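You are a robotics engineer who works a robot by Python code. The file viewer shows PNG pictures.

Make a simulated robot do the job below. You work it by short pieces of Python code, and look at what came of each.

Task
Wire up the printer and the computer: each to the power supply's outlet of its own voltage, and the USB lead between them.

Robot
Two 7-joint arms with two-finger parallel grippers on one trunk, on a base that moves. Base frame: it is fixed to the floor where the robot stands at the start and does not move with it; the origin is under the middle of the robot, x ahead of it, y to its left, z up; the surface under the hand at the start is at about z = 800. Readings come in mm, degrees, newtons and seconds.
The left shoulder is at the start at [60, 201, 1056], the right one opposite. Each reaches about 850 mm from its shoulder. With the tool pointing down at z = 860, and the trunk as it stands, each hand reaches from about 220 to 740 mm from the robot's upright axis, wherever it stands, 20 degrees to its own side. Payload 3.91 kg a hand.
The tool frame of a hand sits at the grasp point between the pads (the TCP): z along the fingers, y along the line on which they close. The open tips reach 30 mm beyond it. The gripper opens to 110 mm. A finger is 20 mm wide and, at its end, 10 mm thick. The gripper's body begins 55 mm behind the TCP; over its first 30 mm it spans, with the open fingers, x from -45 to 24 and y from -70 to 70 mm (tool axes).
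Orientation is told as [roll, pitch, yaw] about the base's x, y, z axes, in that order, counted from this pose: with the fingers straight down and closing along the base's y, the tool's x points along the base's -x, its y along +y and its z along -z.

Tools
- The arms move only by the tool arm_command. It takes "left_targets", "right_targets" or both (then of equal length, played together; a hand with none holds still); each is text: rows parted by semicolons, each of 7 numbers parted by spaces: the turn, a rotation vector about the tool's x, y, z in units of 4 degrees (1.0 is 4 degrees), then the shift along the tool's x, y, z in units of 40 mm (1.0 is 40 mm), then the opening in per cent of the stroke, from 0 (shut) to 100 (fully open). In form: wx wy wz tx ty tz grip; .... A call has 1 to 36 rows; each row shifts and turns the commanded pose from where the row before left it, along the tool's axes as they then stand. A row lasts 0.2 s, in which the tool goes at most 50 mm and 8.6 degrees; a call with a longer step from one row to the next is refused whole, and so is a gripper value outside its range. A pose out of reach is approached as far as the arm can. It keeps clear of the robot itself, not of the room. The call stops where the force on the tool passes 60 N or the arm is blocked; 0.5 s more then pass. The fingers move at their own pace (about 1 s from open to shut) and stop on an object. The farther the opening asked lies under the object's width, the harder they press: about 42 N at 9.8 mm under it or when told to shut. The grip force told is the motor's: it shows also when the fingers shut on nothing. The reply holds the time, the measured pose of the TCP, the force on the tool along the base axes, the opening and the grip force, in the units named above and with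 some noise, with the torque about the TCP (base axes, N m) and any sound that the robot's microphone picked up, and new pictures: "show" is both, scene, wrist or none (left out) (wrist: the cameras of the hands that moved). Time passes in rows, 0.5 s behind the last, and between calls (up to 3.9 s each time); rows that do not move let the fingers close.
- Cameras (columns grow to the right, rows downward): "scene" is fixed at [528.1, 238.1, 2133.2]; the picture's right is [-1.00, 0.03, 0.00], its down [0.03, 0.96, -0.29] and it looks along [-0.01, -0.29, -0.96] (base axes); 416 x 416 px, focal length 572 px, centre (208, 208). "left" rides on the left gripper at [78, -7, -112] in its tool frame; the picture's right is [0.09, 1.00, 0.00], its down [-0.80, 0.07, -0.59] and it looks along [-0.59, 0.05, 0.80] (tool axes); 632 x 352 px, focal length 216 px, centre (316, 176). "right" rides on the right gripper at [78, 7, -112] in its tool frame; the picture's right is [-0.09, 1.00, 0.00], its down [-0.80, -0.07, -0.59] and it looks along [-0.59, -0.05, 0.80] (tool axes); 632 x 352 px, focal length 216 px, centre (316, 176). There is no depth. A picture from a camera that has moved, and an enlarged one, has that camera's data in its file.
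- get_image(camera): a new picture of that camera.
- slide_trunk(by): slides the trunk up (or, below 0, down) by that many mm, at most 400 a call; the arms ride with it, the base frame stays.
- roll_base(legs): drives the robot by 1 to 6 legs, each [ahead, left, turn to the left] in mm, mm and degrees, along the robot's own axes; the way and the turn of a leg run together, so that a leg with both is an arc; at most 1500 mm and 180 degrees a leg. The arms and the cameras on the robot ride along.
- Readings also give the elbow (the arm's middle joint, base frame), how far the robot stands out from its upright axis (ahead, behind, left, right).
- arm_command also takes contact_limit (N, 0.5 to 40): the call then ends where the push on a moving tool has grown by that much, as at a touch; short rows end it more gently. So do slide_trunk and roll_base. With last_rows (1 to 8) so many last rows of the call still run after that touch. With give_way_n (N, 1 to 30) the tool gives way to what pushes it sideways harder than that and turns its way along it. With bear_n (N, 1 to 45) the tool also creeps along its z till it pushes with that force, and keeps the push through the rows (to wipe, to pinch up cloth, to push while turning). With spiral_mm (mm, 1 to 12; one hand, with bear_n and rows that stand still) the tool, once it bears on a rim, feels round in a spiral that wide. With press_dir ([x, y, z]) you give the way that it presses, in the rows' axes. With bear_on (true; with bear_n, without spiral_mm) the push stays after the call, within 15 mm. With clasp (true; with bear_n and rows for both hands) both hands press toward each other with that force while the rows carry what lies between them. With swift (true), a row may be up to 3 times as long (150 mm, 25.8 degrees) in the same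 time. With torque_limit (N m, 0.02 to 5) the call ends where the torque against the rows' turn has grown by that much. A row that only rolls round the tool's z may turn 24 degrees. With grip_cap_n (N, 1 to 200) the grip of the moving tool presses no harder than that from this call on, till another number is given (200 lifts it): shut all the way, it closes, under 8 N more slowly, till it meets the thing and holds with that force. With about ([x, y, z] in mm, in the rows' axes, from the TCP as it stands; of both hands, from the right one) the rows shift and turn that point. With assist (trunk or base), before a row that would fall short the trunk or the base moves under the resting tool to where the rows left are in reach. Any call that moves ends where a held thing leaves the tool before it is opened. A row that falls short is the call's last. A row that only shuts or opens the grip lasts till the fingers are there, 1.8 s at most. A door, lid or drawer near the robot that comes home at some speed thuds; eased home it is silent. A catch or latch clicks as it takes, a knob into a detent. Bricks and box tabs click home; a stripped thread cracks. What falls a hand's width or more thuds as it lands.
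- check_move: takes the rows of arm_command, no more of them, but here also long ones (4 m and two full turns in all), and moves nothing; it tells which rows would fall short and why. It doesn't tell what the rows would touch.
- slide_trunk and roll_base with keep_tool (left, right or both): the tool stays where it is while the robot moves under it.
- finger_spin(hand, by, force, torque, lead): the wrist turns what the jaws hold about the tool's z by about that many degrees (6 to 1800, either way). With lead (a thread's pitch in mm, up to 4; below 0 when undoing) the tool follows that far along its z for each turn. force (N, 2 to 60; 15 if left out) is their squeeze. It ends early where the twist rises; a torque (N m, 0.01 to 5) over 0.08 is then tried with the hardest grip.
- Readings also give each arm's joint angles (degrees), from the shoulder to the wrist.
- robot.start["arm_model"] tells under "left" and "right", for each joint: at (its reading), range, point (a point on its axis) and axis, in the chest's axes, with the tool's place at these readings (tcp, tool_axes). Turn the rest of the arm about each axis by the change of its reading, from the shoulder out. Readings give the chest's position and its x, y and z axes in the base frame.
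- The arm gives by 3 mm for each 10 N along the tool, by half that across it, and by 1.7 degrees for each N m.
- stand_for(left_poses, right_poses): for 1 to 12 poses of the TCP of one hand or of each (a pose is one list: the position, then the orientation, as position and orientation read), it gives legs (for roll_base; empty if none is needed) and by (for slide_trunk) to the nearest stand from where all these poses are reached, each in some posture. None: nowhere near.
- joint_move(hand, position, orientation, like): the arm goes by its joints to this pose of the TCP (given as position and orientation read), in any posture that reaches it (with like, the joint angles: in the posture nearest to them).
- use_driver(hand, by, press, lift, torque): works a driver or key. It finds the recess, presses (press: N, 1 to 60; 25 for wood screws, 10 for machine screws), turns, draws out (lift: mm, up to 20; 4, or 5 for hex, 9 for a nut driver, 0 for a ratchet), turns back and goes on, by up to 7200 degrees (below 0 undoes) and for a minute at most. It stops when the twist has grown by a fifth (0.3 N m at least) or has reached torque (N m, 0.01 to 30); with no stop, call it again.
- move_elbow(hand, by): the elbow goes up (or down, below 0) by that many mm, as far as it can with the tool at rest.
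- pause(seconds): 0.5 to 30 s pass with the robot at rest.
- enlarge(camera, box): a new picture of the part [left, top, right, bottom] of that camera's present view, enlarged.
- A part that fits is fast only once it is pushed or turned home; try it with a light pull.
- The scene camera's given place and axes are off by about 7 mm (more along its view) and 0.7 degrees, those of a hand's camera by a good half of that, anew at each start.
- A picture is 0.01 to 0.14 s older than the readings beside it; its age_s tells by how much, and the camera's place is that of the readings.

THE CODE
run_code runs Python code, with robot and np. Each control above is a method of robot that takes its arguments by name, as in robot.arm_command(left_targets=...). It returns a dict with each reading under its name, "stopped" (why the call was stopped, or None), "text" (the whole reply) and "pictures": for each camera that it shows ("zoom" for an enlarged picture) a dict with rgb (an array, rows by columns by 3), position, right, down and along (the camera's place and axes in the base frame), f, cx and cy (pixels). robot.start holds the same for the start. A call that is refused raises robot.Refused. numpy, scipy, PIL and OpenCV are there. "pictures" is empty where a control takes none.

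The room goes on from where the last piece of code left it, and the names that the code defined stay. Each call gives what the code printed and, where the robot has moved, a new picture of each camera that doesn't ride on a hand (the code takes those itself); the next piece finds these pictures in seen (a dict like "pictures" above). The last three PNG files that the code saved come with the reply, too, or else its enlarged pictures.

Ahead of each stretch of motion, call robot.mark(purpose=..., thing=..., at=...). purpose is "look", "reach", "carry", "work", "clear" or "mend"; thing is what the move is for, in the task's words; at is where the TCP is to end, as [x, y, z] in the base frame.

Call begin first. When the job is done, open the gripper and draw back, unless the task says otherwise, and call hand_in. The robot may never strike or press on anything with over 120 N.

Request:
begin()

```text
The code runs in /workdir/runs/start0.
clock: 0.0
left_position: [362.2, 104.6, 1182.8]
left_orientation: [0.0, 0.0, -0.1]
left_contact_force: [-0.3, 0.7, -0.9]
left_wrist_torque: [0.03, -0.02, 0.0]
left_gripper_width: 110.2
left_grasp_force: 0.0
left_joint angles: [-35.3, 9.7, -1.2, 90.3, -16.3, 91.5, 35.4]
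left_elbow: [108.8, 284.8, 1377.9]
right_position: [403.8, -186.2, 1120.9]
right_orientation: [0.0, 0.0, 0.0]
right_contact_force: [0.1, 0.7, 0.1]
right_wrist_torque: [0.0, 0.05, -0.03]
right_gripper_width: 110.1
right_grasp_force: 0.0
right_joint angles: [-7.8, 10.1, 11.0, 95.5, -21.1, 81.9, 23.2]
right_elbow: [117.0, -309.4, 1372.7]
trunk travel left (down, up): [-500.0, 90.0]
robot x, y, heading: [-1.0, 0.3, 0.1]
stands out: [454.0, 287.0, 359.0, 380.0]
chest position: [-0.1, -0.6, 1056.2]
chest axes: [[1.0, 0.0, -0.0013], [0.0, 1.0, 0.0002], [0.0013, -0.0002, 1.0]]
at 0 s; pictures: scene
```

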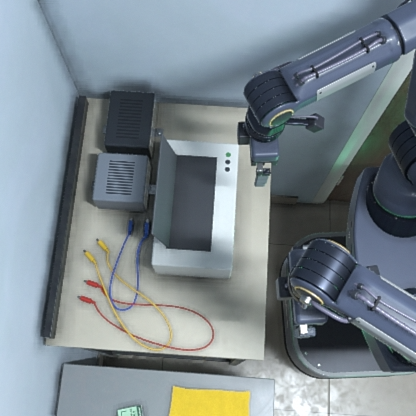

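```python
from PIL import Image
import json
print({k:v for k,v in robot.start.items() if k not in('pictures','text')})
def save(p,name,scale=1):
    im=Image.fromarray(p['rgb'])
    if scale!=1: im=im.resize((int(im.width*scale),int(im.height*scale)),Image.LANCZOS)
    im.save(name)
r=robot.enlarge(camera='scene',box=[40,80,280,370]); z=r['pictures']['zoom']; print(z['rgb'].shape,{k:v for k,v in z.items() if k!='rgb'}); save(z,'a.png',1)
for h in('left','right'):
    r=robot.get_image(camera=h); save(r['pictures'][h],h+'.png',2); print({k:v for k,v in r['pictures'][h].items() if k!='rgb'})
```

```text
{'stopped': None, 'clock': 0.0, 'left_position': [362.2, 104.6, 1182.8], 'left_orientation': [0.0, 0.0, -0.1], 'left_contact_force': [-0.3, 0.7, -0.9], 'left_wrist_torque': [0.03, -0.02, 0.0], 'left_gripper_width': 110.2, 'left_grasp_force': 0.0, 'left_joint angles': [-35.3, 9.7, -1.2, 90.3, -16.3, 91.5, 35.4], 'left_elbow': [108.8, 284.8, 1377.9], 'right_position': [403.8, -186.2, 1120.9], 'right_orientation': [0.0, 0.0, 0.0], 'right_contact_force': [0.1, 0.7, 0.1], 'right_wrist_torque': [0.0, 0.05, -0.03], 'right_gripper_width': 110.1, 'right_grasp_force': 0.0, 'right_joint angles': [-7.8, 10.1, 11.0, 95.5, -21.1, 81.9, 23.2], 'right_elbow': [117.0, -309.4, 1372.7], 'trunk travel left (down, up)': [-500.0, 90.0], 'robot x, y, heading': [-1.0, 0.3, 0.1], 'stands out': [454.0, 287.0, 359.0, 380.0], 'chest position': [-0.1, -0.6, 1056.2], 'chest axes': [[1.0, 0.0, -0.0013], [0.0, 1.0, 0.0002], [0.0013, -0.0002, 1.0]], 'arm_model': {'left': {'at': [-35.34, 9.74, -1.2, 90.27, -16.31, 91.48, 35.37], 'range': [[-129.0, 129.0], [-84.0, 118.0], [-147.0, 147.0], [2.0, 152.0], [-164.0, 164.0], [-115.0, 115.0], [-172.0, 172.0]], 'point': [[58.8, 146.4, -150.9], [58.6, 201.6, 0.3], [72.5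, 226.6, 97.6], [104.8, 284.8, 324.6], [186.2, 227.1, 327.3], [359.2, 104.3, 333.1], [359.3, 104.3, 263.1]], 'axis': [[-0.0012, 0.3431, 0.9393], [0.5788, 0.7662, -0.2791], [-0.1367, -0.2462, -0.9595], [0.5618, 0.7785, -0.2798], [-0.8153, 0.5785, -0.0274], [0.5787, 0.8156, 0.001], [-0.0019, 0.0001, 1.0]], 'slides': [False, False, False, False, False, False, False], 'tcp': [359.6, 104.3, 128.1], 'tool_axes': [[-1.0, -0.0002, -0.0019], [-0.0002, 1.0, -0.0001], [0.0019, -0.0001, -1.0]]}, 'right': {'at': [-7.84, 10.12, 10.97, 95.48, -21.09, 81.87, 23.15], 'range': [[-129.0, 129.0], [-84.0, 118.0], [-147.0, 147.0], [2.0, 152.0], [-164.0, 164.0], [-115.0, 115.0], [-172.0, 172.0]], 'point': [[58.8, -146.1, -150.9], [58.6, -201.2, 0.3], [76.1, -233.1, 95.0], [117.0, -307.6, 315.8], [207.9, -268.9, 301.8], [401.2, -186.4, 272.2], [401.3, -186.4, 202.2]], 'axis': [[0.0012, 0.3427, -0.9394], [-0.1369, 0.9306, 0.3393], [0.1728, -0.3149, 0.9333], [-0.3201, 0.8781, 0.3555], [0.9108, 0.3886, -0.1398], [-0.3925, 0.9198, -0.0007], [0.0018, 0.0, -1.0]], 'slides': [False, False, False, False, False, False, False], 'tcp': [401.5, -186.4, 67.2], 'tool_axes': [[-1.0, 0.0007, -0.0018], [0.0007, 1.0, 0.0], [0.0018, 0.0, -1.0]]}}}
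(416, 416, 3) {'position': array([ 528.1,  238.1, 2133.2]), 'right': array([-0.9994,  0.0334,  0.    ]), 'down': array([ 0.032 ,  0.956 , -0.2915]), 'along': array([-0.0097, -0.2913, -0.9566]), 'f': 819.8, 'cx': 276.9, 'cy': 183.6, 'age_s': 0.062}
{'position': array([ 285. ,   95.1, 1293.4]), 'right': array([-8.660e-02,  9.962e-01, -6.000e-04]), 'down': array([0.8021, 0.0701, 0.5931]), 'along': array([ 0.5908,  0.0508, -0.8052]), 'f': 216.1, 'cx': 316.0, 'cy': 176.0, 'age_s': 0.039}
{'position': array([ 325.5, -178.3, 1232.7]), 'right': array([ 8.95e-02,  9.96e-01, -8.00e-04]), 'down': array([ 0.8008, -0.0714,  0.5947]), 'along': array([ 0.5922, -0.0539, -0.804 ]), 'f': 216.1, 'cx': 316.0, 'cy': 176.0, 'age_s': 0.049}
at 0 s; pictures: a.png, left.png, right.png
```

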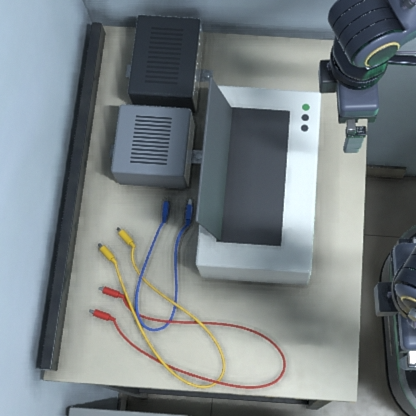

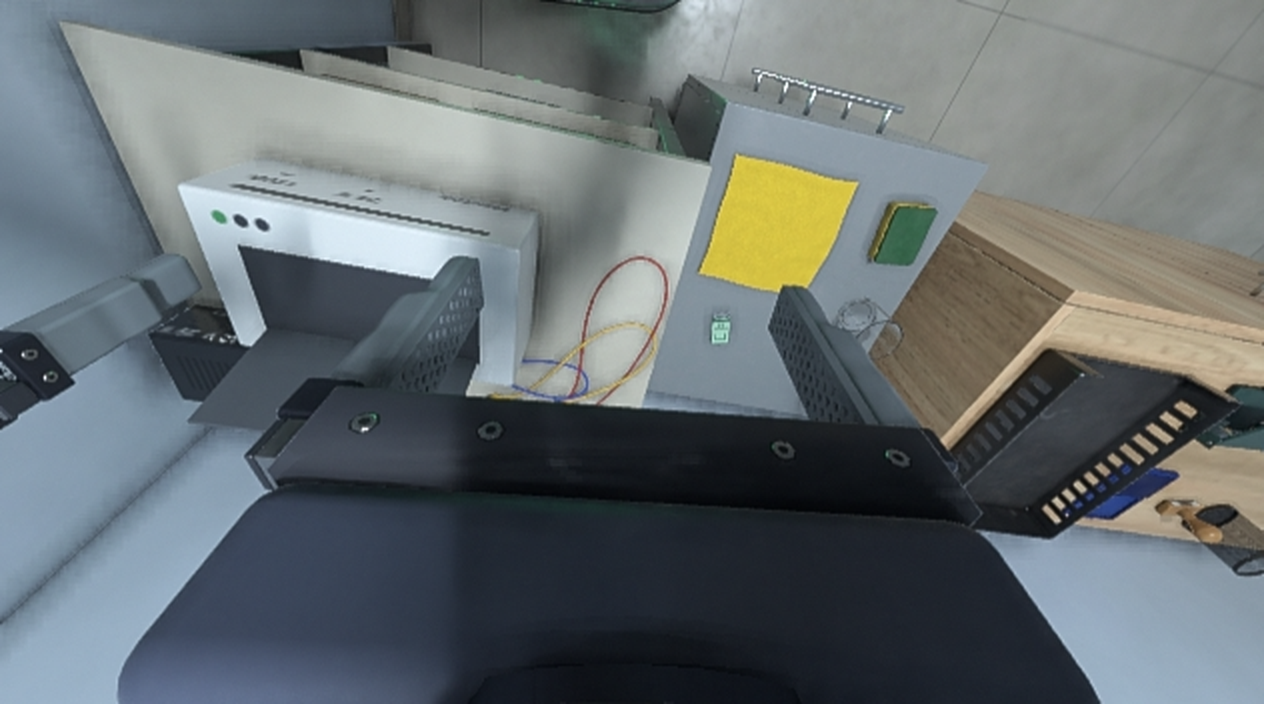

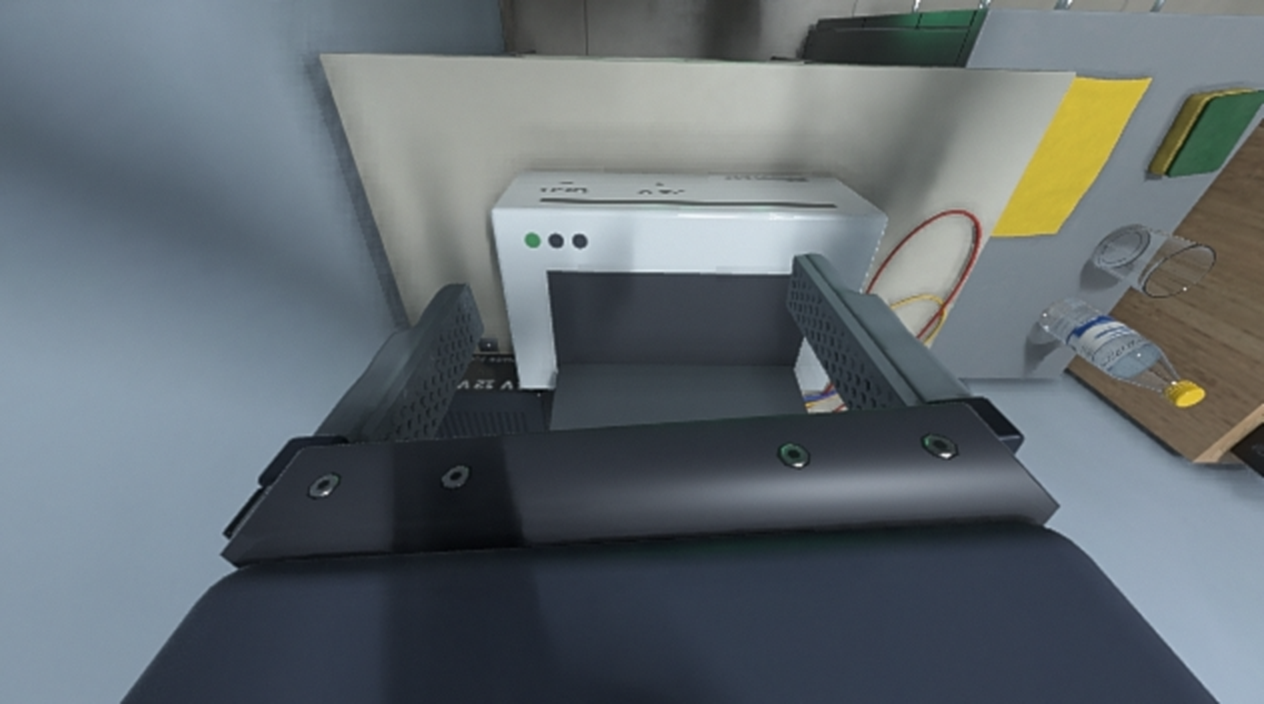

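```python
def zoom(cam,box,name=None,scale=2,rot=0):
    r=robot.enlarge(camera=cam,box=[int(b) for b in box]); z=r['pictures']['zoom']
    if name:
        im=Image.fromarray(z['rgb'])
        if scale!=1: im=im.resize((int(im.width*scale),int(im.height*scale)),Image.LANCZOS)
        if rot: im=im.rotate(rot,expand=True)
        im.save(name)
    return z
z1=zoom('right',[240,75,450,135],'a.png',2,180); print(z1['rgb'].shape)
z2=zoom('left',[80,65,280,135],'b.png',2,180)
z3=zoom('right',[210,155,290,215],'c.png',2,180)
```

```text
(352, 632, 3)
at 0 s; pictures: a.png, b.png, c.png
```

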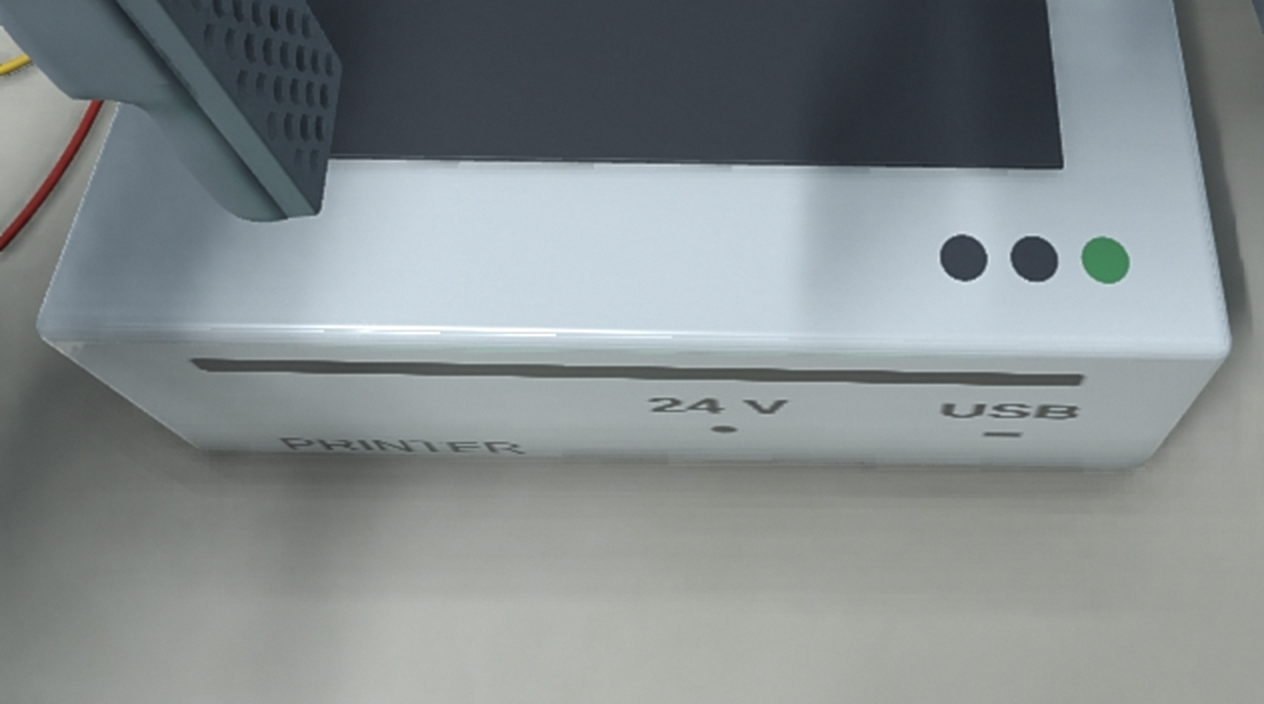

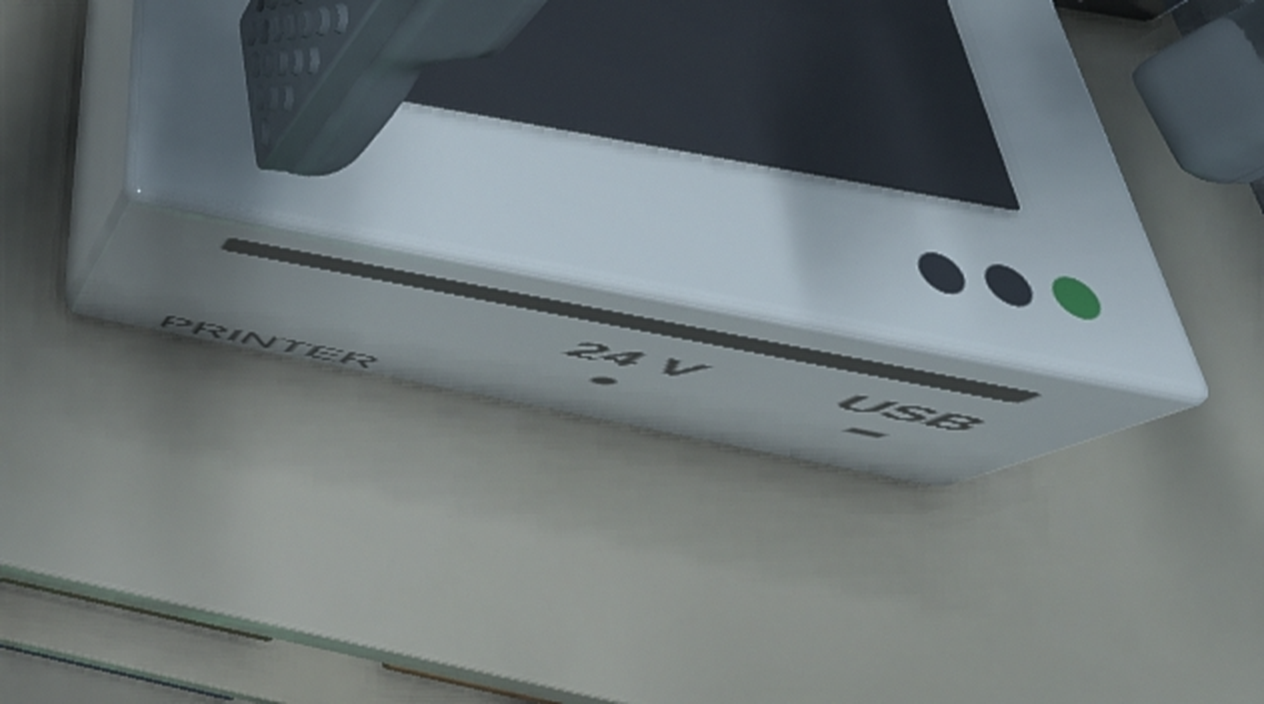

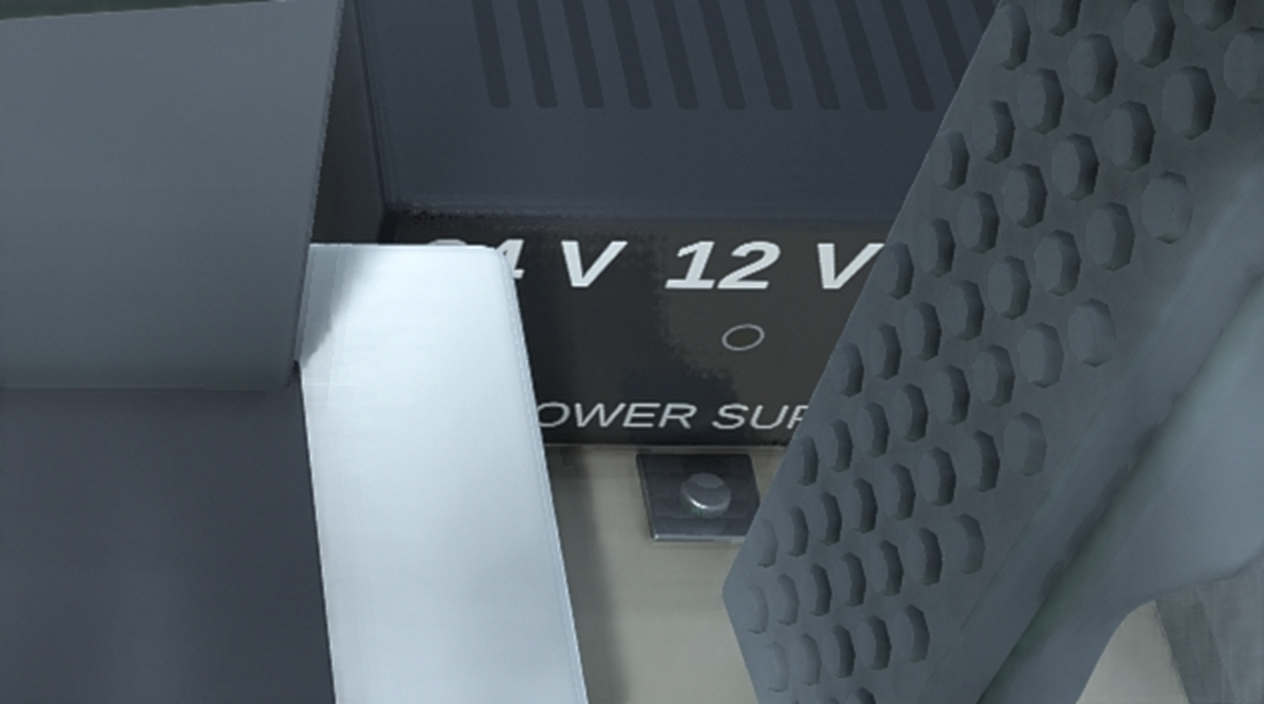

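```python
s1=zoom('scene',[85,85,185,185],'a.png',2)
s2=zoom('scene',[85,140,185,240],'b.png',2)
s3=zoom('scene',[65,210,165,310],'c.png',2)
```

```text
at 0 s; pictures: a.png, b.png, c.png
```

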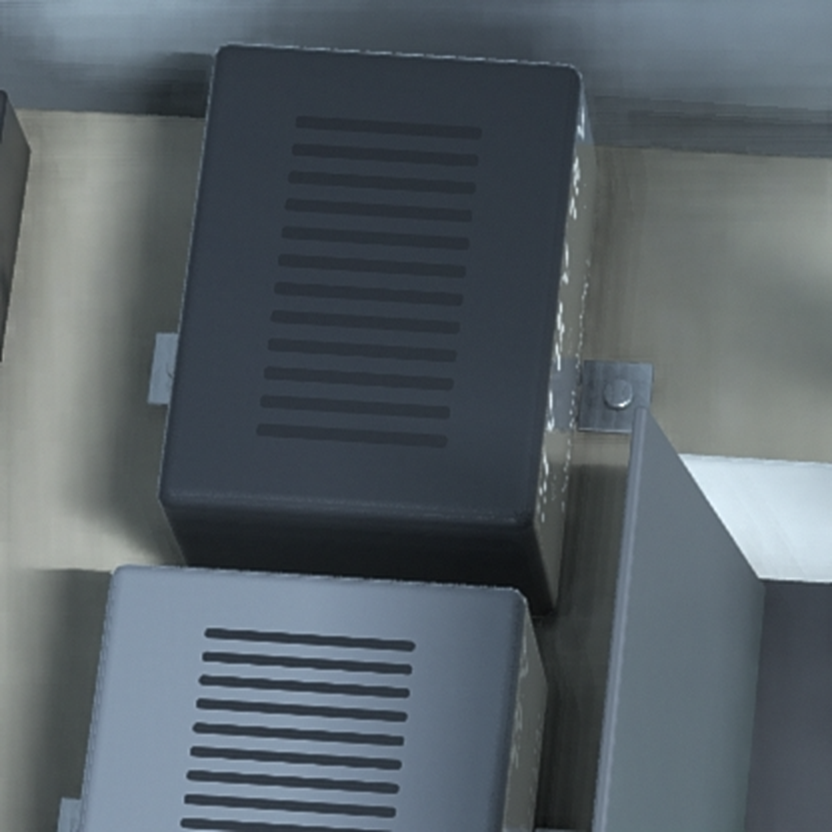

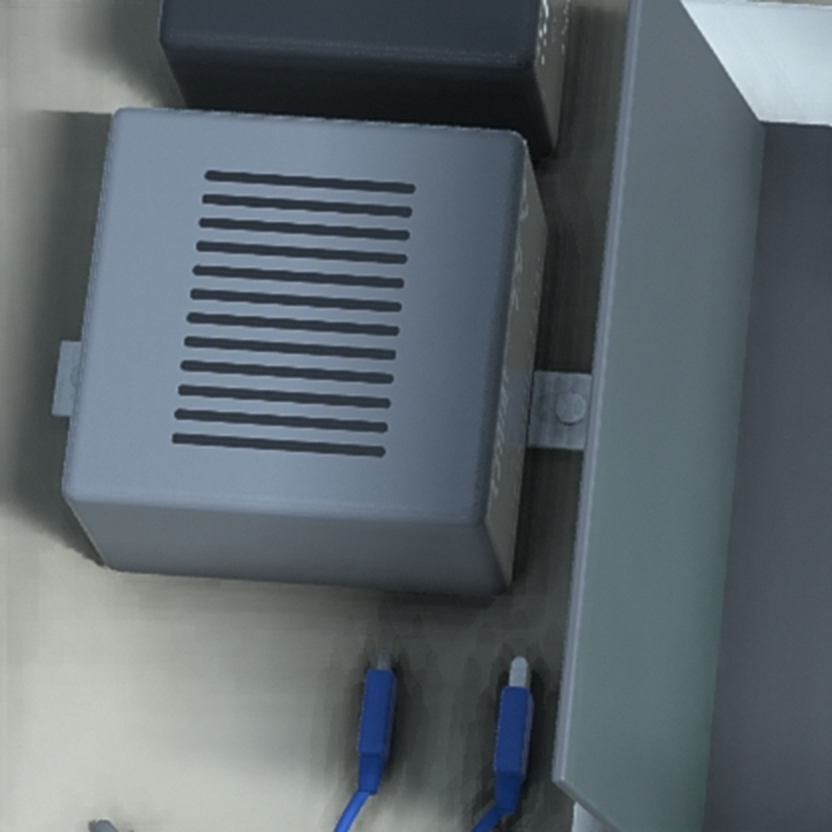

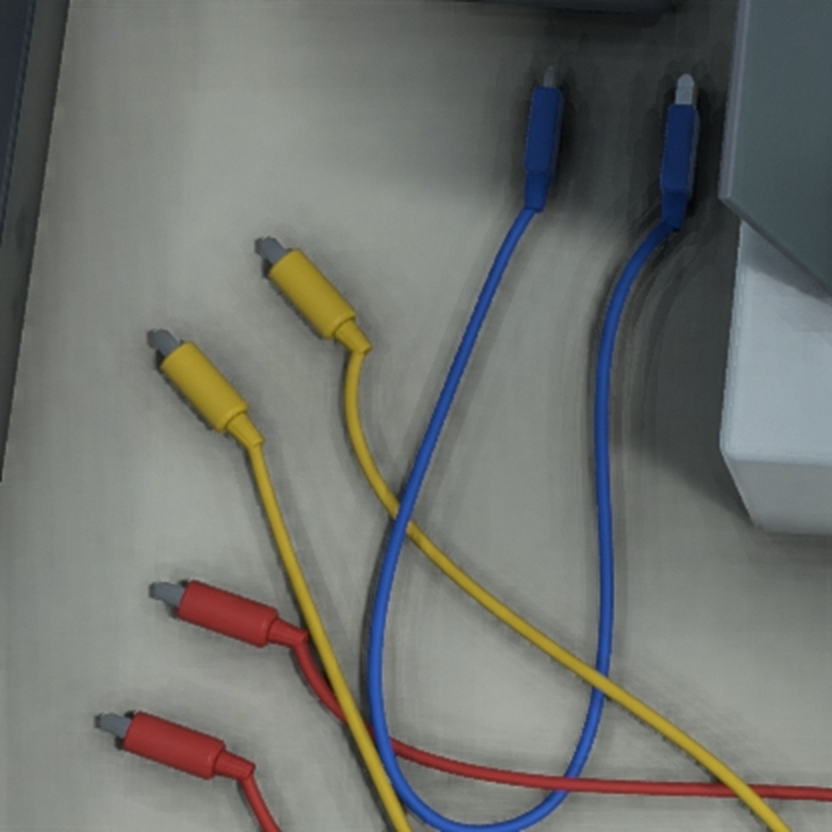

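```python
def ray(p,u,v):
    d=np.array(p['along'])+np.array(p['right'])*(u-p['cx'])/p['f']+np.array(p['down'])*(v-p['cy'])/p['f']
    return np.array(p['position'],float),d/np.linalg.norm(d)
def onz(p,u,v,z):
    o,d=ray(p,u,v); return o+d*(z-o[2])/d[2]
def onplane(p,u,v,pt,n):
    o,d=ray(p,u,v); n=np.array(n,float); return o+d*((np.array(pt)-o)@n)/(d@n)
def proj(p,X):
    X=np.array(X,float)-p['position']; a=X@p['along']
    return np.array([p['cx']+p['f']*(X@p['right'])/a,p['cy']+p['f']*(X@p['down'])/a])
def tri(*obs):
    A=np.zeros((3,3));b=np.zeros(3);rs=[]
    for p,u,v in obs:
        o,d=ray(p,u,v);M=np.eye(3)-np.outer(d,d);A+=M;b+=M@o;rs.append((o,d))
    X=np.linalg.solve(A,b)
    return X,[float(np.linalg.norm(np.cross(X-o,d))) for o,d in rs]
np.set_printoptions(precision=1,suppress=True)
S=robot.get_image(camera='scene')['pictures']['scene']
L0=robot.get_image(camera='left')['pictures']['left'];R0=robot.get_image(camera='right')['pictures']['right']
def un(u,v): return (1264-u)/2,(704-v)/2
print('24V hole',tri((z1,*un(724,429)),(z2,*un(603,380))))
print('USB',tri((z1,*un(1002,435)),(z2,*un(865,433))))
print('green',tri((z1,*un(1105,260)),(z2,*un(1076,298))), onz(S,228.5,154.5,900))
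print('front top right corner',tri((z1,*un(1228,350)),(z2,*un(1205,395))))
print('front top left corner',tri((z1,*un(42,328)),(z2,*un(135,195))))
print('front bot left corner',tri((z1,*un(198,448)),(z2,*un(72,310))))
print('front bot right corner',tri((z1,*un(1145,466)),(z2,*un(950,483))))
print('psu screw',tri((z3,*un(706,493)),(s1,618/2,394/2)), onz(s1,309,197,803))
print('pc screw',onz(s2,571/2,408/2,803))
for n,(u,v) in dict(b1=(545,130),b1tip=(550,68),b2=(680,150),b2tip=(686,76),y1=(312,293),y2=(203,387),r1=(228,613),r2=(175,745)).items(): print(n,onz(s3,u/2,v/2,807))
for n,(u,v) in dict(t1=(265,359),t2=(45,343),t3=(84,97),t4=(270,108)).items(): print(n,onz(S,u,v,800))
s4=zoom('scene',[140,125,260,245],'a.png',2)
s5=zoom('scene',[140,180,260,300],'b.png',2)
s6=zoom('scene',[65,230,225,390],'c.png',2)
```

```text
24V hole (array([ 437.3, -164. ,  836. ]), [1.5059796603277789, 1.5059796603276034])
USB (array([ 429.2, -246.1,  831.6]), [1.3111558122119775, 1.3111558122118616])
green (array([ 452.1, -269.6,  901.8]), [0.28938596831490215, 0.2893859683148234]) [ 463.7 -265.6  900. ]
front top right corner (array([ 427.9, -297.2,  896.8]), [0.9328063959936812, 0.9328063959935162])
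front top left corner (array([455.4,   2. , 911. ]), [0.9019799615386642, 0.9019799615387567])
front bot left corner (array([455. ,   2.1, 806.7]), [2.132829815645187, 2.132829815645094])
front bot right corner (array([ 425.8, -296.3,  794.4]), [2.022974716738648, 2.022974716738495])
psu screw (array([ 633.4, -389.2,  777. ]), [5.23615910008969, 5.236159100089645]) [ 631.4 -371.5  803. ]
pc screw [ 646.6 -220.1  803. ]
b1 [ 702.3 -127.7  807. ]
b1tip [ 700.9 -146.3  807. ]
b2 [ 663.3 -120.4  807. ]
b2tip [ 661.5 -142.6  807. ]
y1 [768.6 -81.7 807. ]
y2 [799.  -55.3 807. ]
r1 [790.2   9.6 807. ]
r2 [804.  46. 807.]
t1 [397.9 192.5 800. ]
t2 [895.9 140.6 800. ]
t3 [ 825.7 -479.2  800. ]
t4 [ 346.  -431.7  800. ]
at 0 s; pictures: a.png, b.png, c.png
```

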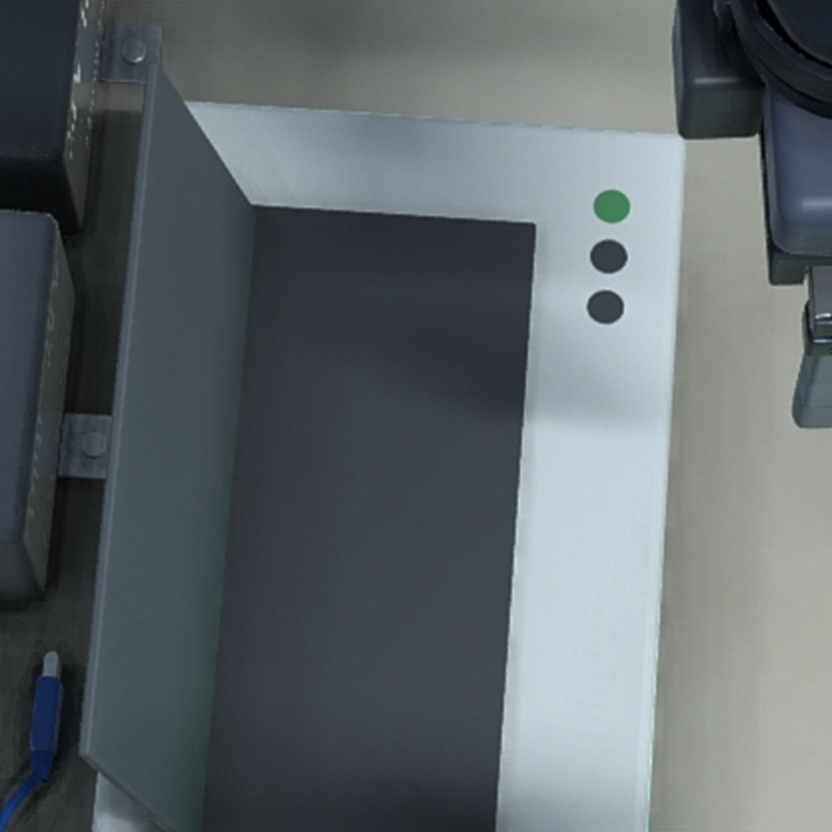

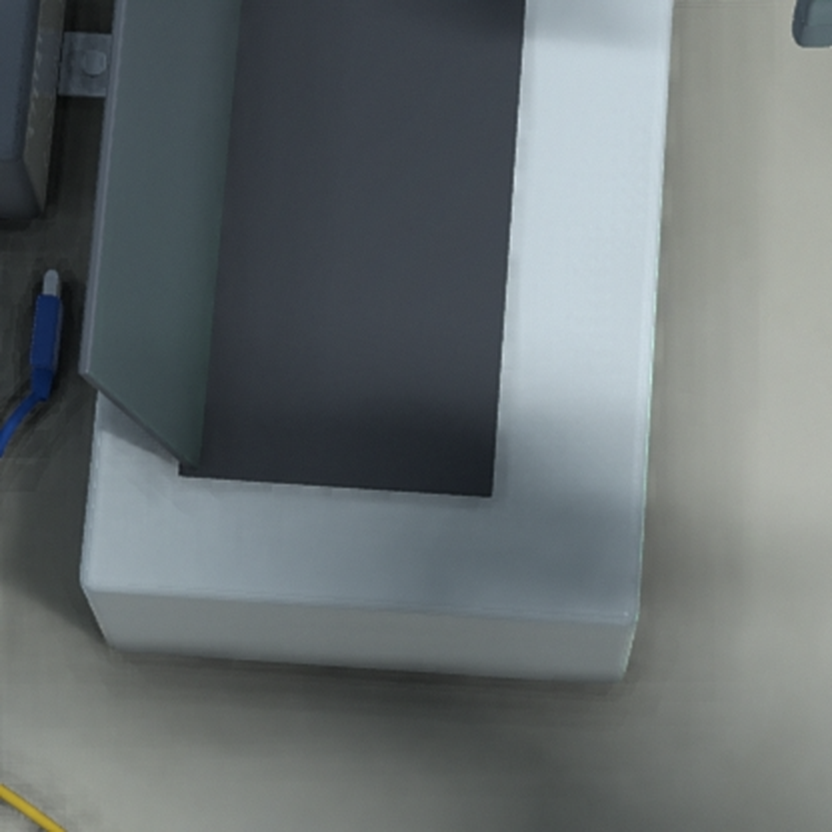

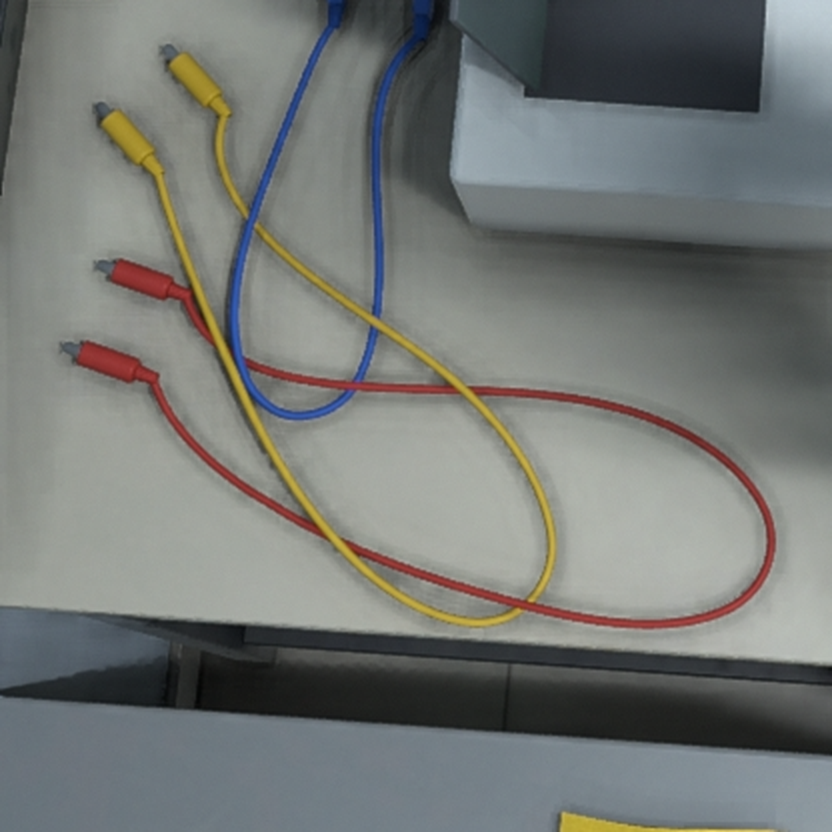

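```python
def vert(p,top,bot,zb=800):
    B=onz(p,bot[0]/2,bot[1]/2,zb); o,d=ray(p,top[0]/2,top[1]/2)
    t=((B-o)[:2]@d[:2])/(d[:2]@d[:2]); return B,o+d*t
print('printer back-left',vert(s5,(83,583),(110,650)))
print('printer front-left',vert(s5,(638,620),(624,682)))
print('pc front-left',vert(s2,(483,522),(510,594)))
print('pc back-left',vert(s2,(62,495),(108,570)))
print('psu front-left',vert(s1,(533,522),(553,614)))
for z in (890,900,905):
    print(z,'printer FR',onz(s4,685/2,136/2,z),'FL',onz(s5,638/2,620/2,z),'BL',onz(s5,83/2,583/2,z))
print('pc top',[onz(s2,u/2,v/2,885) for u,v in[(113,108),(526,132),(483,522),(62,495)]])
print('psu top',[onz(s1,u/2,v/2,895) for u,v in[(217,43),(582,66),(533,522),(160,497)]])
print('tray base',onz(s4,255/2,206/2,903),onz(s5,198/2,468/2,903))
for z in(960,980,1000,1020): print(z,'tray top',onz(s4,150/2,63/2,z),onz(s4,82/2,755/2,z))
def plen(p,pts,z=803):
    P=np.array([onz(p,u/2,v/2,z) for u,v in pts]); return np.linalg.norm(np.diff(P,axis=0),axis=1).sum()
print('blue',plen(s6,[(335,25),(305,75),(275,160),(245,240),(234,320),(243,380),(270,410),(305,416),(345,400),(370,350),(379,280),(377,150),(385,80),(420,35)]))
print('yellow',plen(s6,[(225,115),(220,160),(245,215),(300,270),(380,325),(460,385),(520,455),(551,540),(535,595),(480,623),(420,608),(350,555),(290,480),(240,380),(200,290),(160,175)]))
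print('red',plen(s6,[(187,297),(210,340),(250,365),(350,386),(470,391),(600,402),(700,440),(760,495),(772,545),(745,598),(660,625),(530,605),(350,548),(260,500),(190,440),(155,380)]))
print('plug',[onz(s3,u/2,v/2,807) for u,v in[(153,590),(184,596),(273,629),(305,638)]])
print('usb',[onz(s3,u/2,v/2,807) for u,v in[(686,75),(683,104),(676,196),(673,228)]])
s7=zoom('scene',[115,205,165,255],'a.png',2)
s8=zoom('scene',[130,150,170,220],'b.png',2)
z4=zoom('left',[60,140,150,215],'c.png',2,180)
```

```text
printer back-left (array([642.7, -10.2, 800. ]), array([641.4, -10.8, 912. ]))
printer front-left (array([468.7,   6.6, 800. ]), array([468.4,   6.7, 911.7]))
pc front-left (array([ 665. , -164.3,  800. ]), array([ 665.2, -164.2,  870.4]))
pc back-left (array([ 782.7, -175.6,  800. ]), array([ 782.4, -175.7,  871.3]))
psu front-left (array([ 651.8, -301.4,  800. ]), array([ 650.9, -301.6,  870. ]))
890 printer FR [ 437.8 -293.9  890. ] FL [467.3   2.6 890. ] BL [643.4 -15.2 890. ]
900 printer FR [ 438.5 -289.6  900. ] FL [467.8   4.5 900. ] BL [642.5 -13.2 900. ]
905 printer FR [ 438.9 -287.5  905. ] FL [468.1   5.4 905. ] BL [642.1 -12.2 905. ]
pc top [array([ 768.2, -285.8,  885. ]), array([ 651.5, -274.6,  885. ]), array([ 663.7, -159.6,  885. ]), array([ 779.6, -171.2,  885. ])]
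psu top [array([ 739.7, -444.3,  895. ]), array([ 633.8, -433.3,  895. ]), array([ 648.5, -290.9,  895. ]), array([ 753.5, -302. ,  895. ])]
tray base [ 583.6 -267.9  903. ] [605.5 -48.5 903. ]
960 tray top [ 613.9 -295.1  960. ] [636.9 -65.8 960. ]
980 tray top [ 612.5 -286.   980. ] [635.1 -60.7 980. ]
1000 tray top [ 611.  -276.9 1000. ] [ 633.2  -55.5 1000. ]
1020 tray top [ 609.5 -267.8 1020. ] [ 631.4  -50.3 1020. ]
blue 398.13347067458665
yellow 566.4952189342101
red 629.8401838723538
plug [array([811.4,   2.4, 807. ]), array([802.7,   4.4, 807. ]), array([777.5,  14.5, 807. ]), array([768.5,  17.4, 807. ])]
usb [array([ 661.5, -142.9,  807. ]), array([ 662.4, -134.2,  807. ]), array([ 664.5, -106.8,  807. ]), array([665.4, -97.3, 807. ])]
at 0 s; pictures: a.png, b.png, c.png
```

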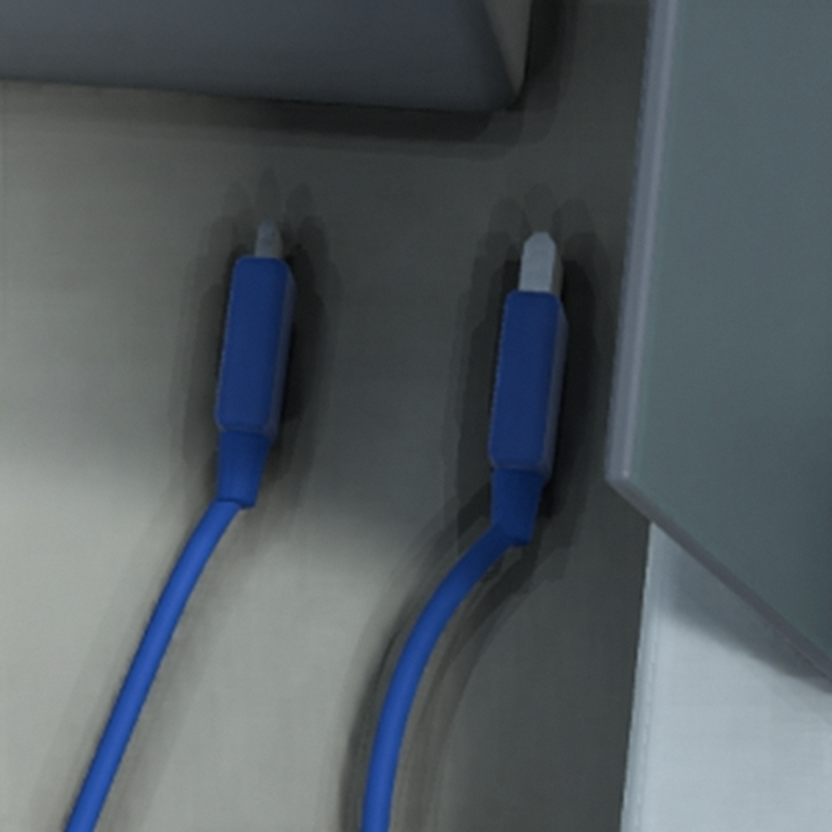

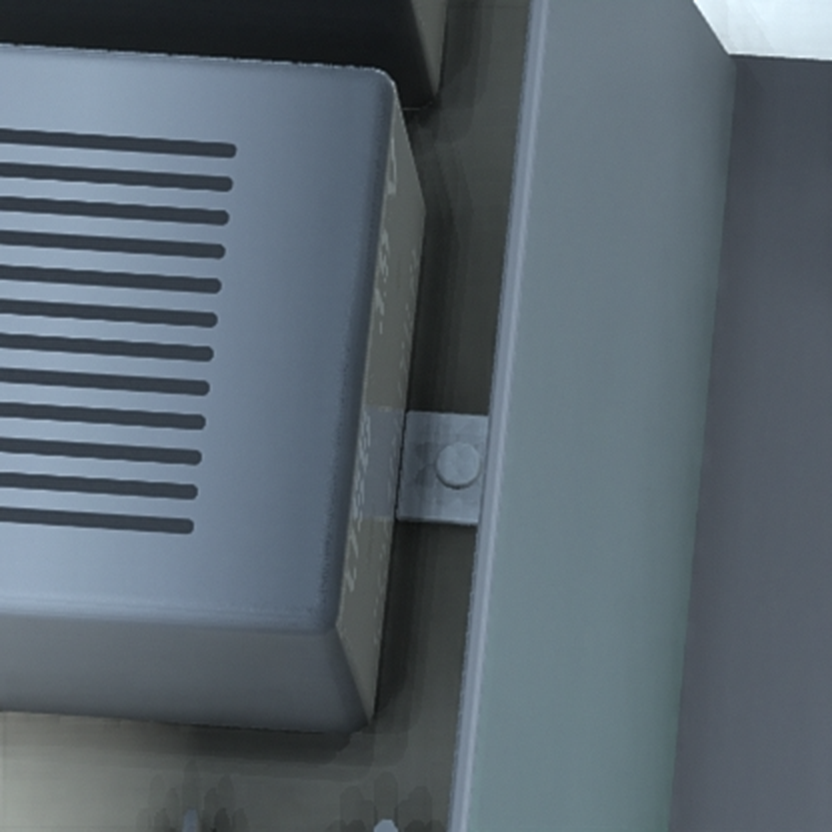

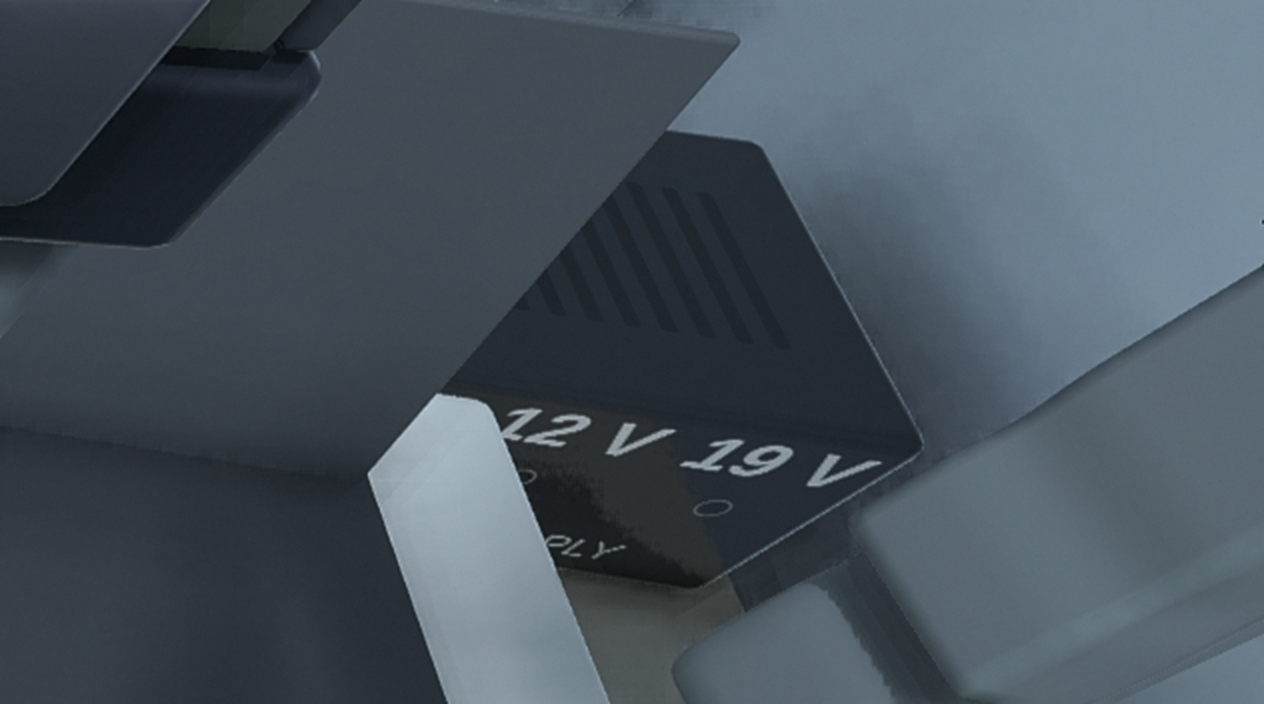

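```python
print('tray top right',tri((z4,*un(738,38)),(s4,152/2,63/2)))
print('psu top FR',tri((z4,*un(921,445)),(s1,582/2,66/2)))
g1=zoom('scene',[225,75,345,195],'a.png',2)
g2=zoom('scene',[250,225,416,391],'b.png',2)
z5=zoom('right',[272,84,300,99],'c.png',2,180)
```

```text
tray top right (array([ 605.4, -276. , 1014.6]), [6.652952315382775, 6.65295231538299])
psu top FR (array([ 632.6, -458.2,  858.8]), [6.391112692762103, 6.391112692761914])
at 0 s; pictures: a.png, b.png, c.png
```

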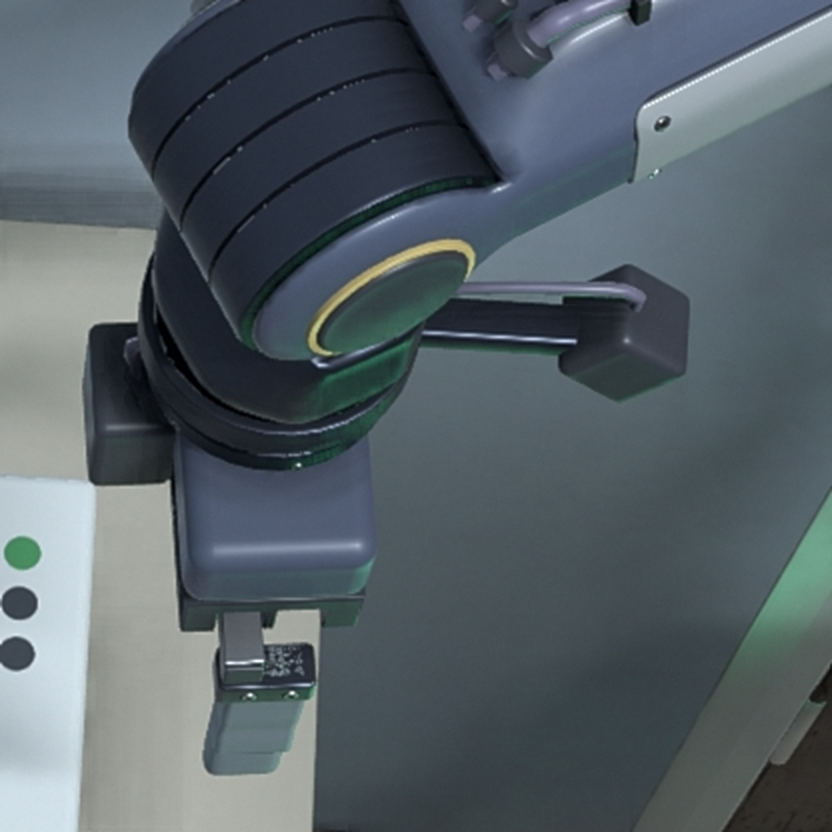

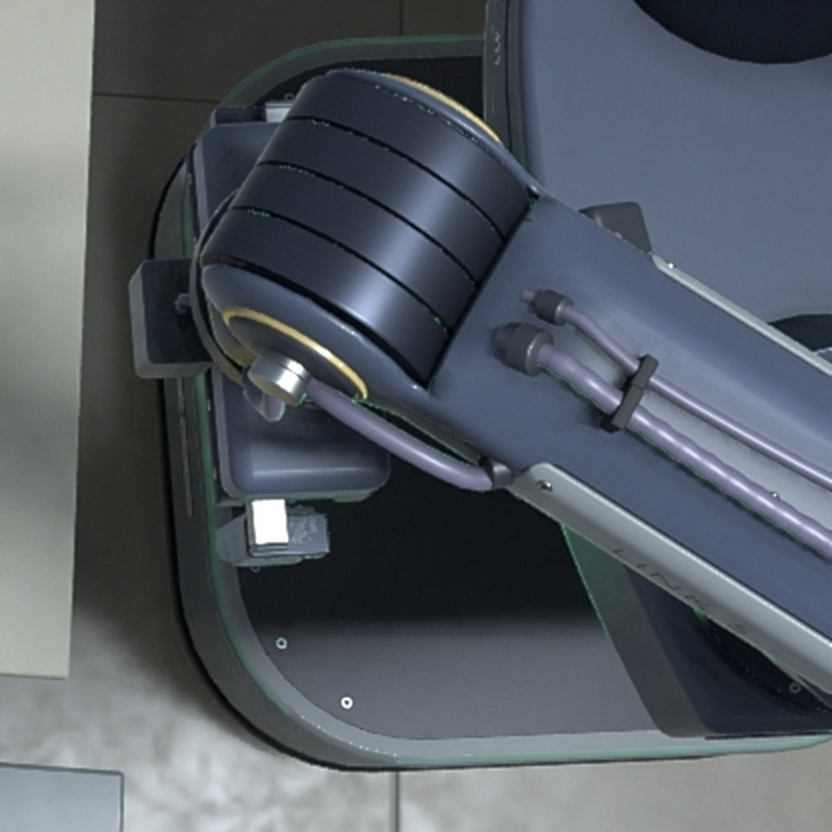

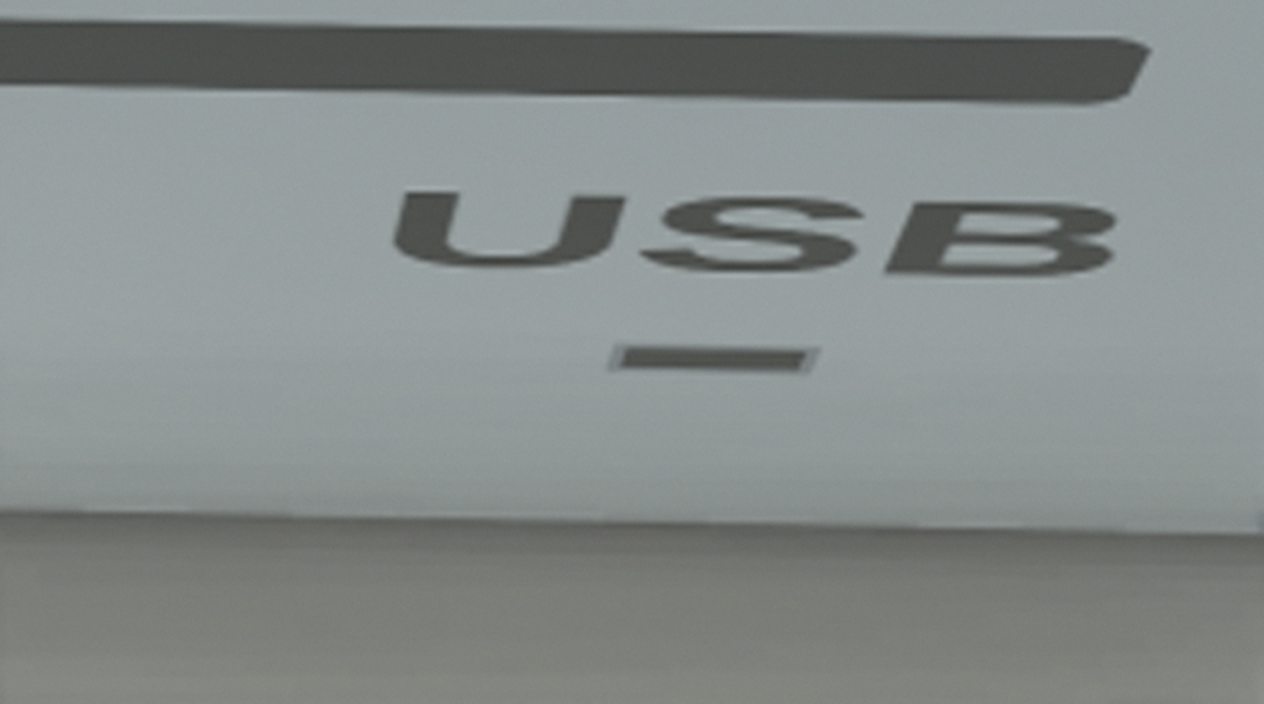

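```python
from scipy.spatial.transform import Rotation as Rot, Slerp
import cv2
print('table edge R',[onz(R0,u/2,v/2,800) for u,v in[(322,55),(700,62),(1075,72),(410,330)]])
print('table edge L',[onz(L0,u/2,v/2,800) for u,v in[(62,22),(712,163),(645,400),(185,285)]])
print('wall-floor R',[onz(R0,u/2,v/2,0) for u,v in[(500,2),(503,52)]])
print('wall-floor S',[onz(S,u,v,0) for u,v in[(272,195),(298,197)]])
print('cab',tri((L0,700/2,273/2),(S,172,386)),tri((L0,736/2,155/2),(S,250,391)))
w=zoom('right',[130,0,290,90],'a.png',2)
w2=zoom('left',[130,0,480,100],'b.png',2)
w3=zoom('scene',[250,130,350,230],'c.png',2)
```

```text
table edge R [array([ 317.5, -435.1,  800. ]), array([ 350.3, -124.1,  800. ]), array([385.5, 190.1, 800. ]), array([ 587.8, -469.9,  800. ])]
table edge L [array([ 321.3, -421.6,  800. ]), array([388.8, 189.9, 800. ]), array([737. , 154.2, 800. ]), array([ 591., -450.,  800.])]
wall-floor R [array([ 245.3, -466.3,    0. ]), array([ 335.3, -483.9,    0. ])]
wall-floor S [array([ 253.4, -456.5,    0. ]), array([ 151.9, -444.8,    0. ])]
cab (array([621.2, 245.7, 581.3]), [1.3036060133252507, 1.303606013325113]) (array([420. , 264.3, 586.1]), [1.015722499246026, 1.0157224992461404])
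at 0 s; pictures: a.png, b.png, c.png
```

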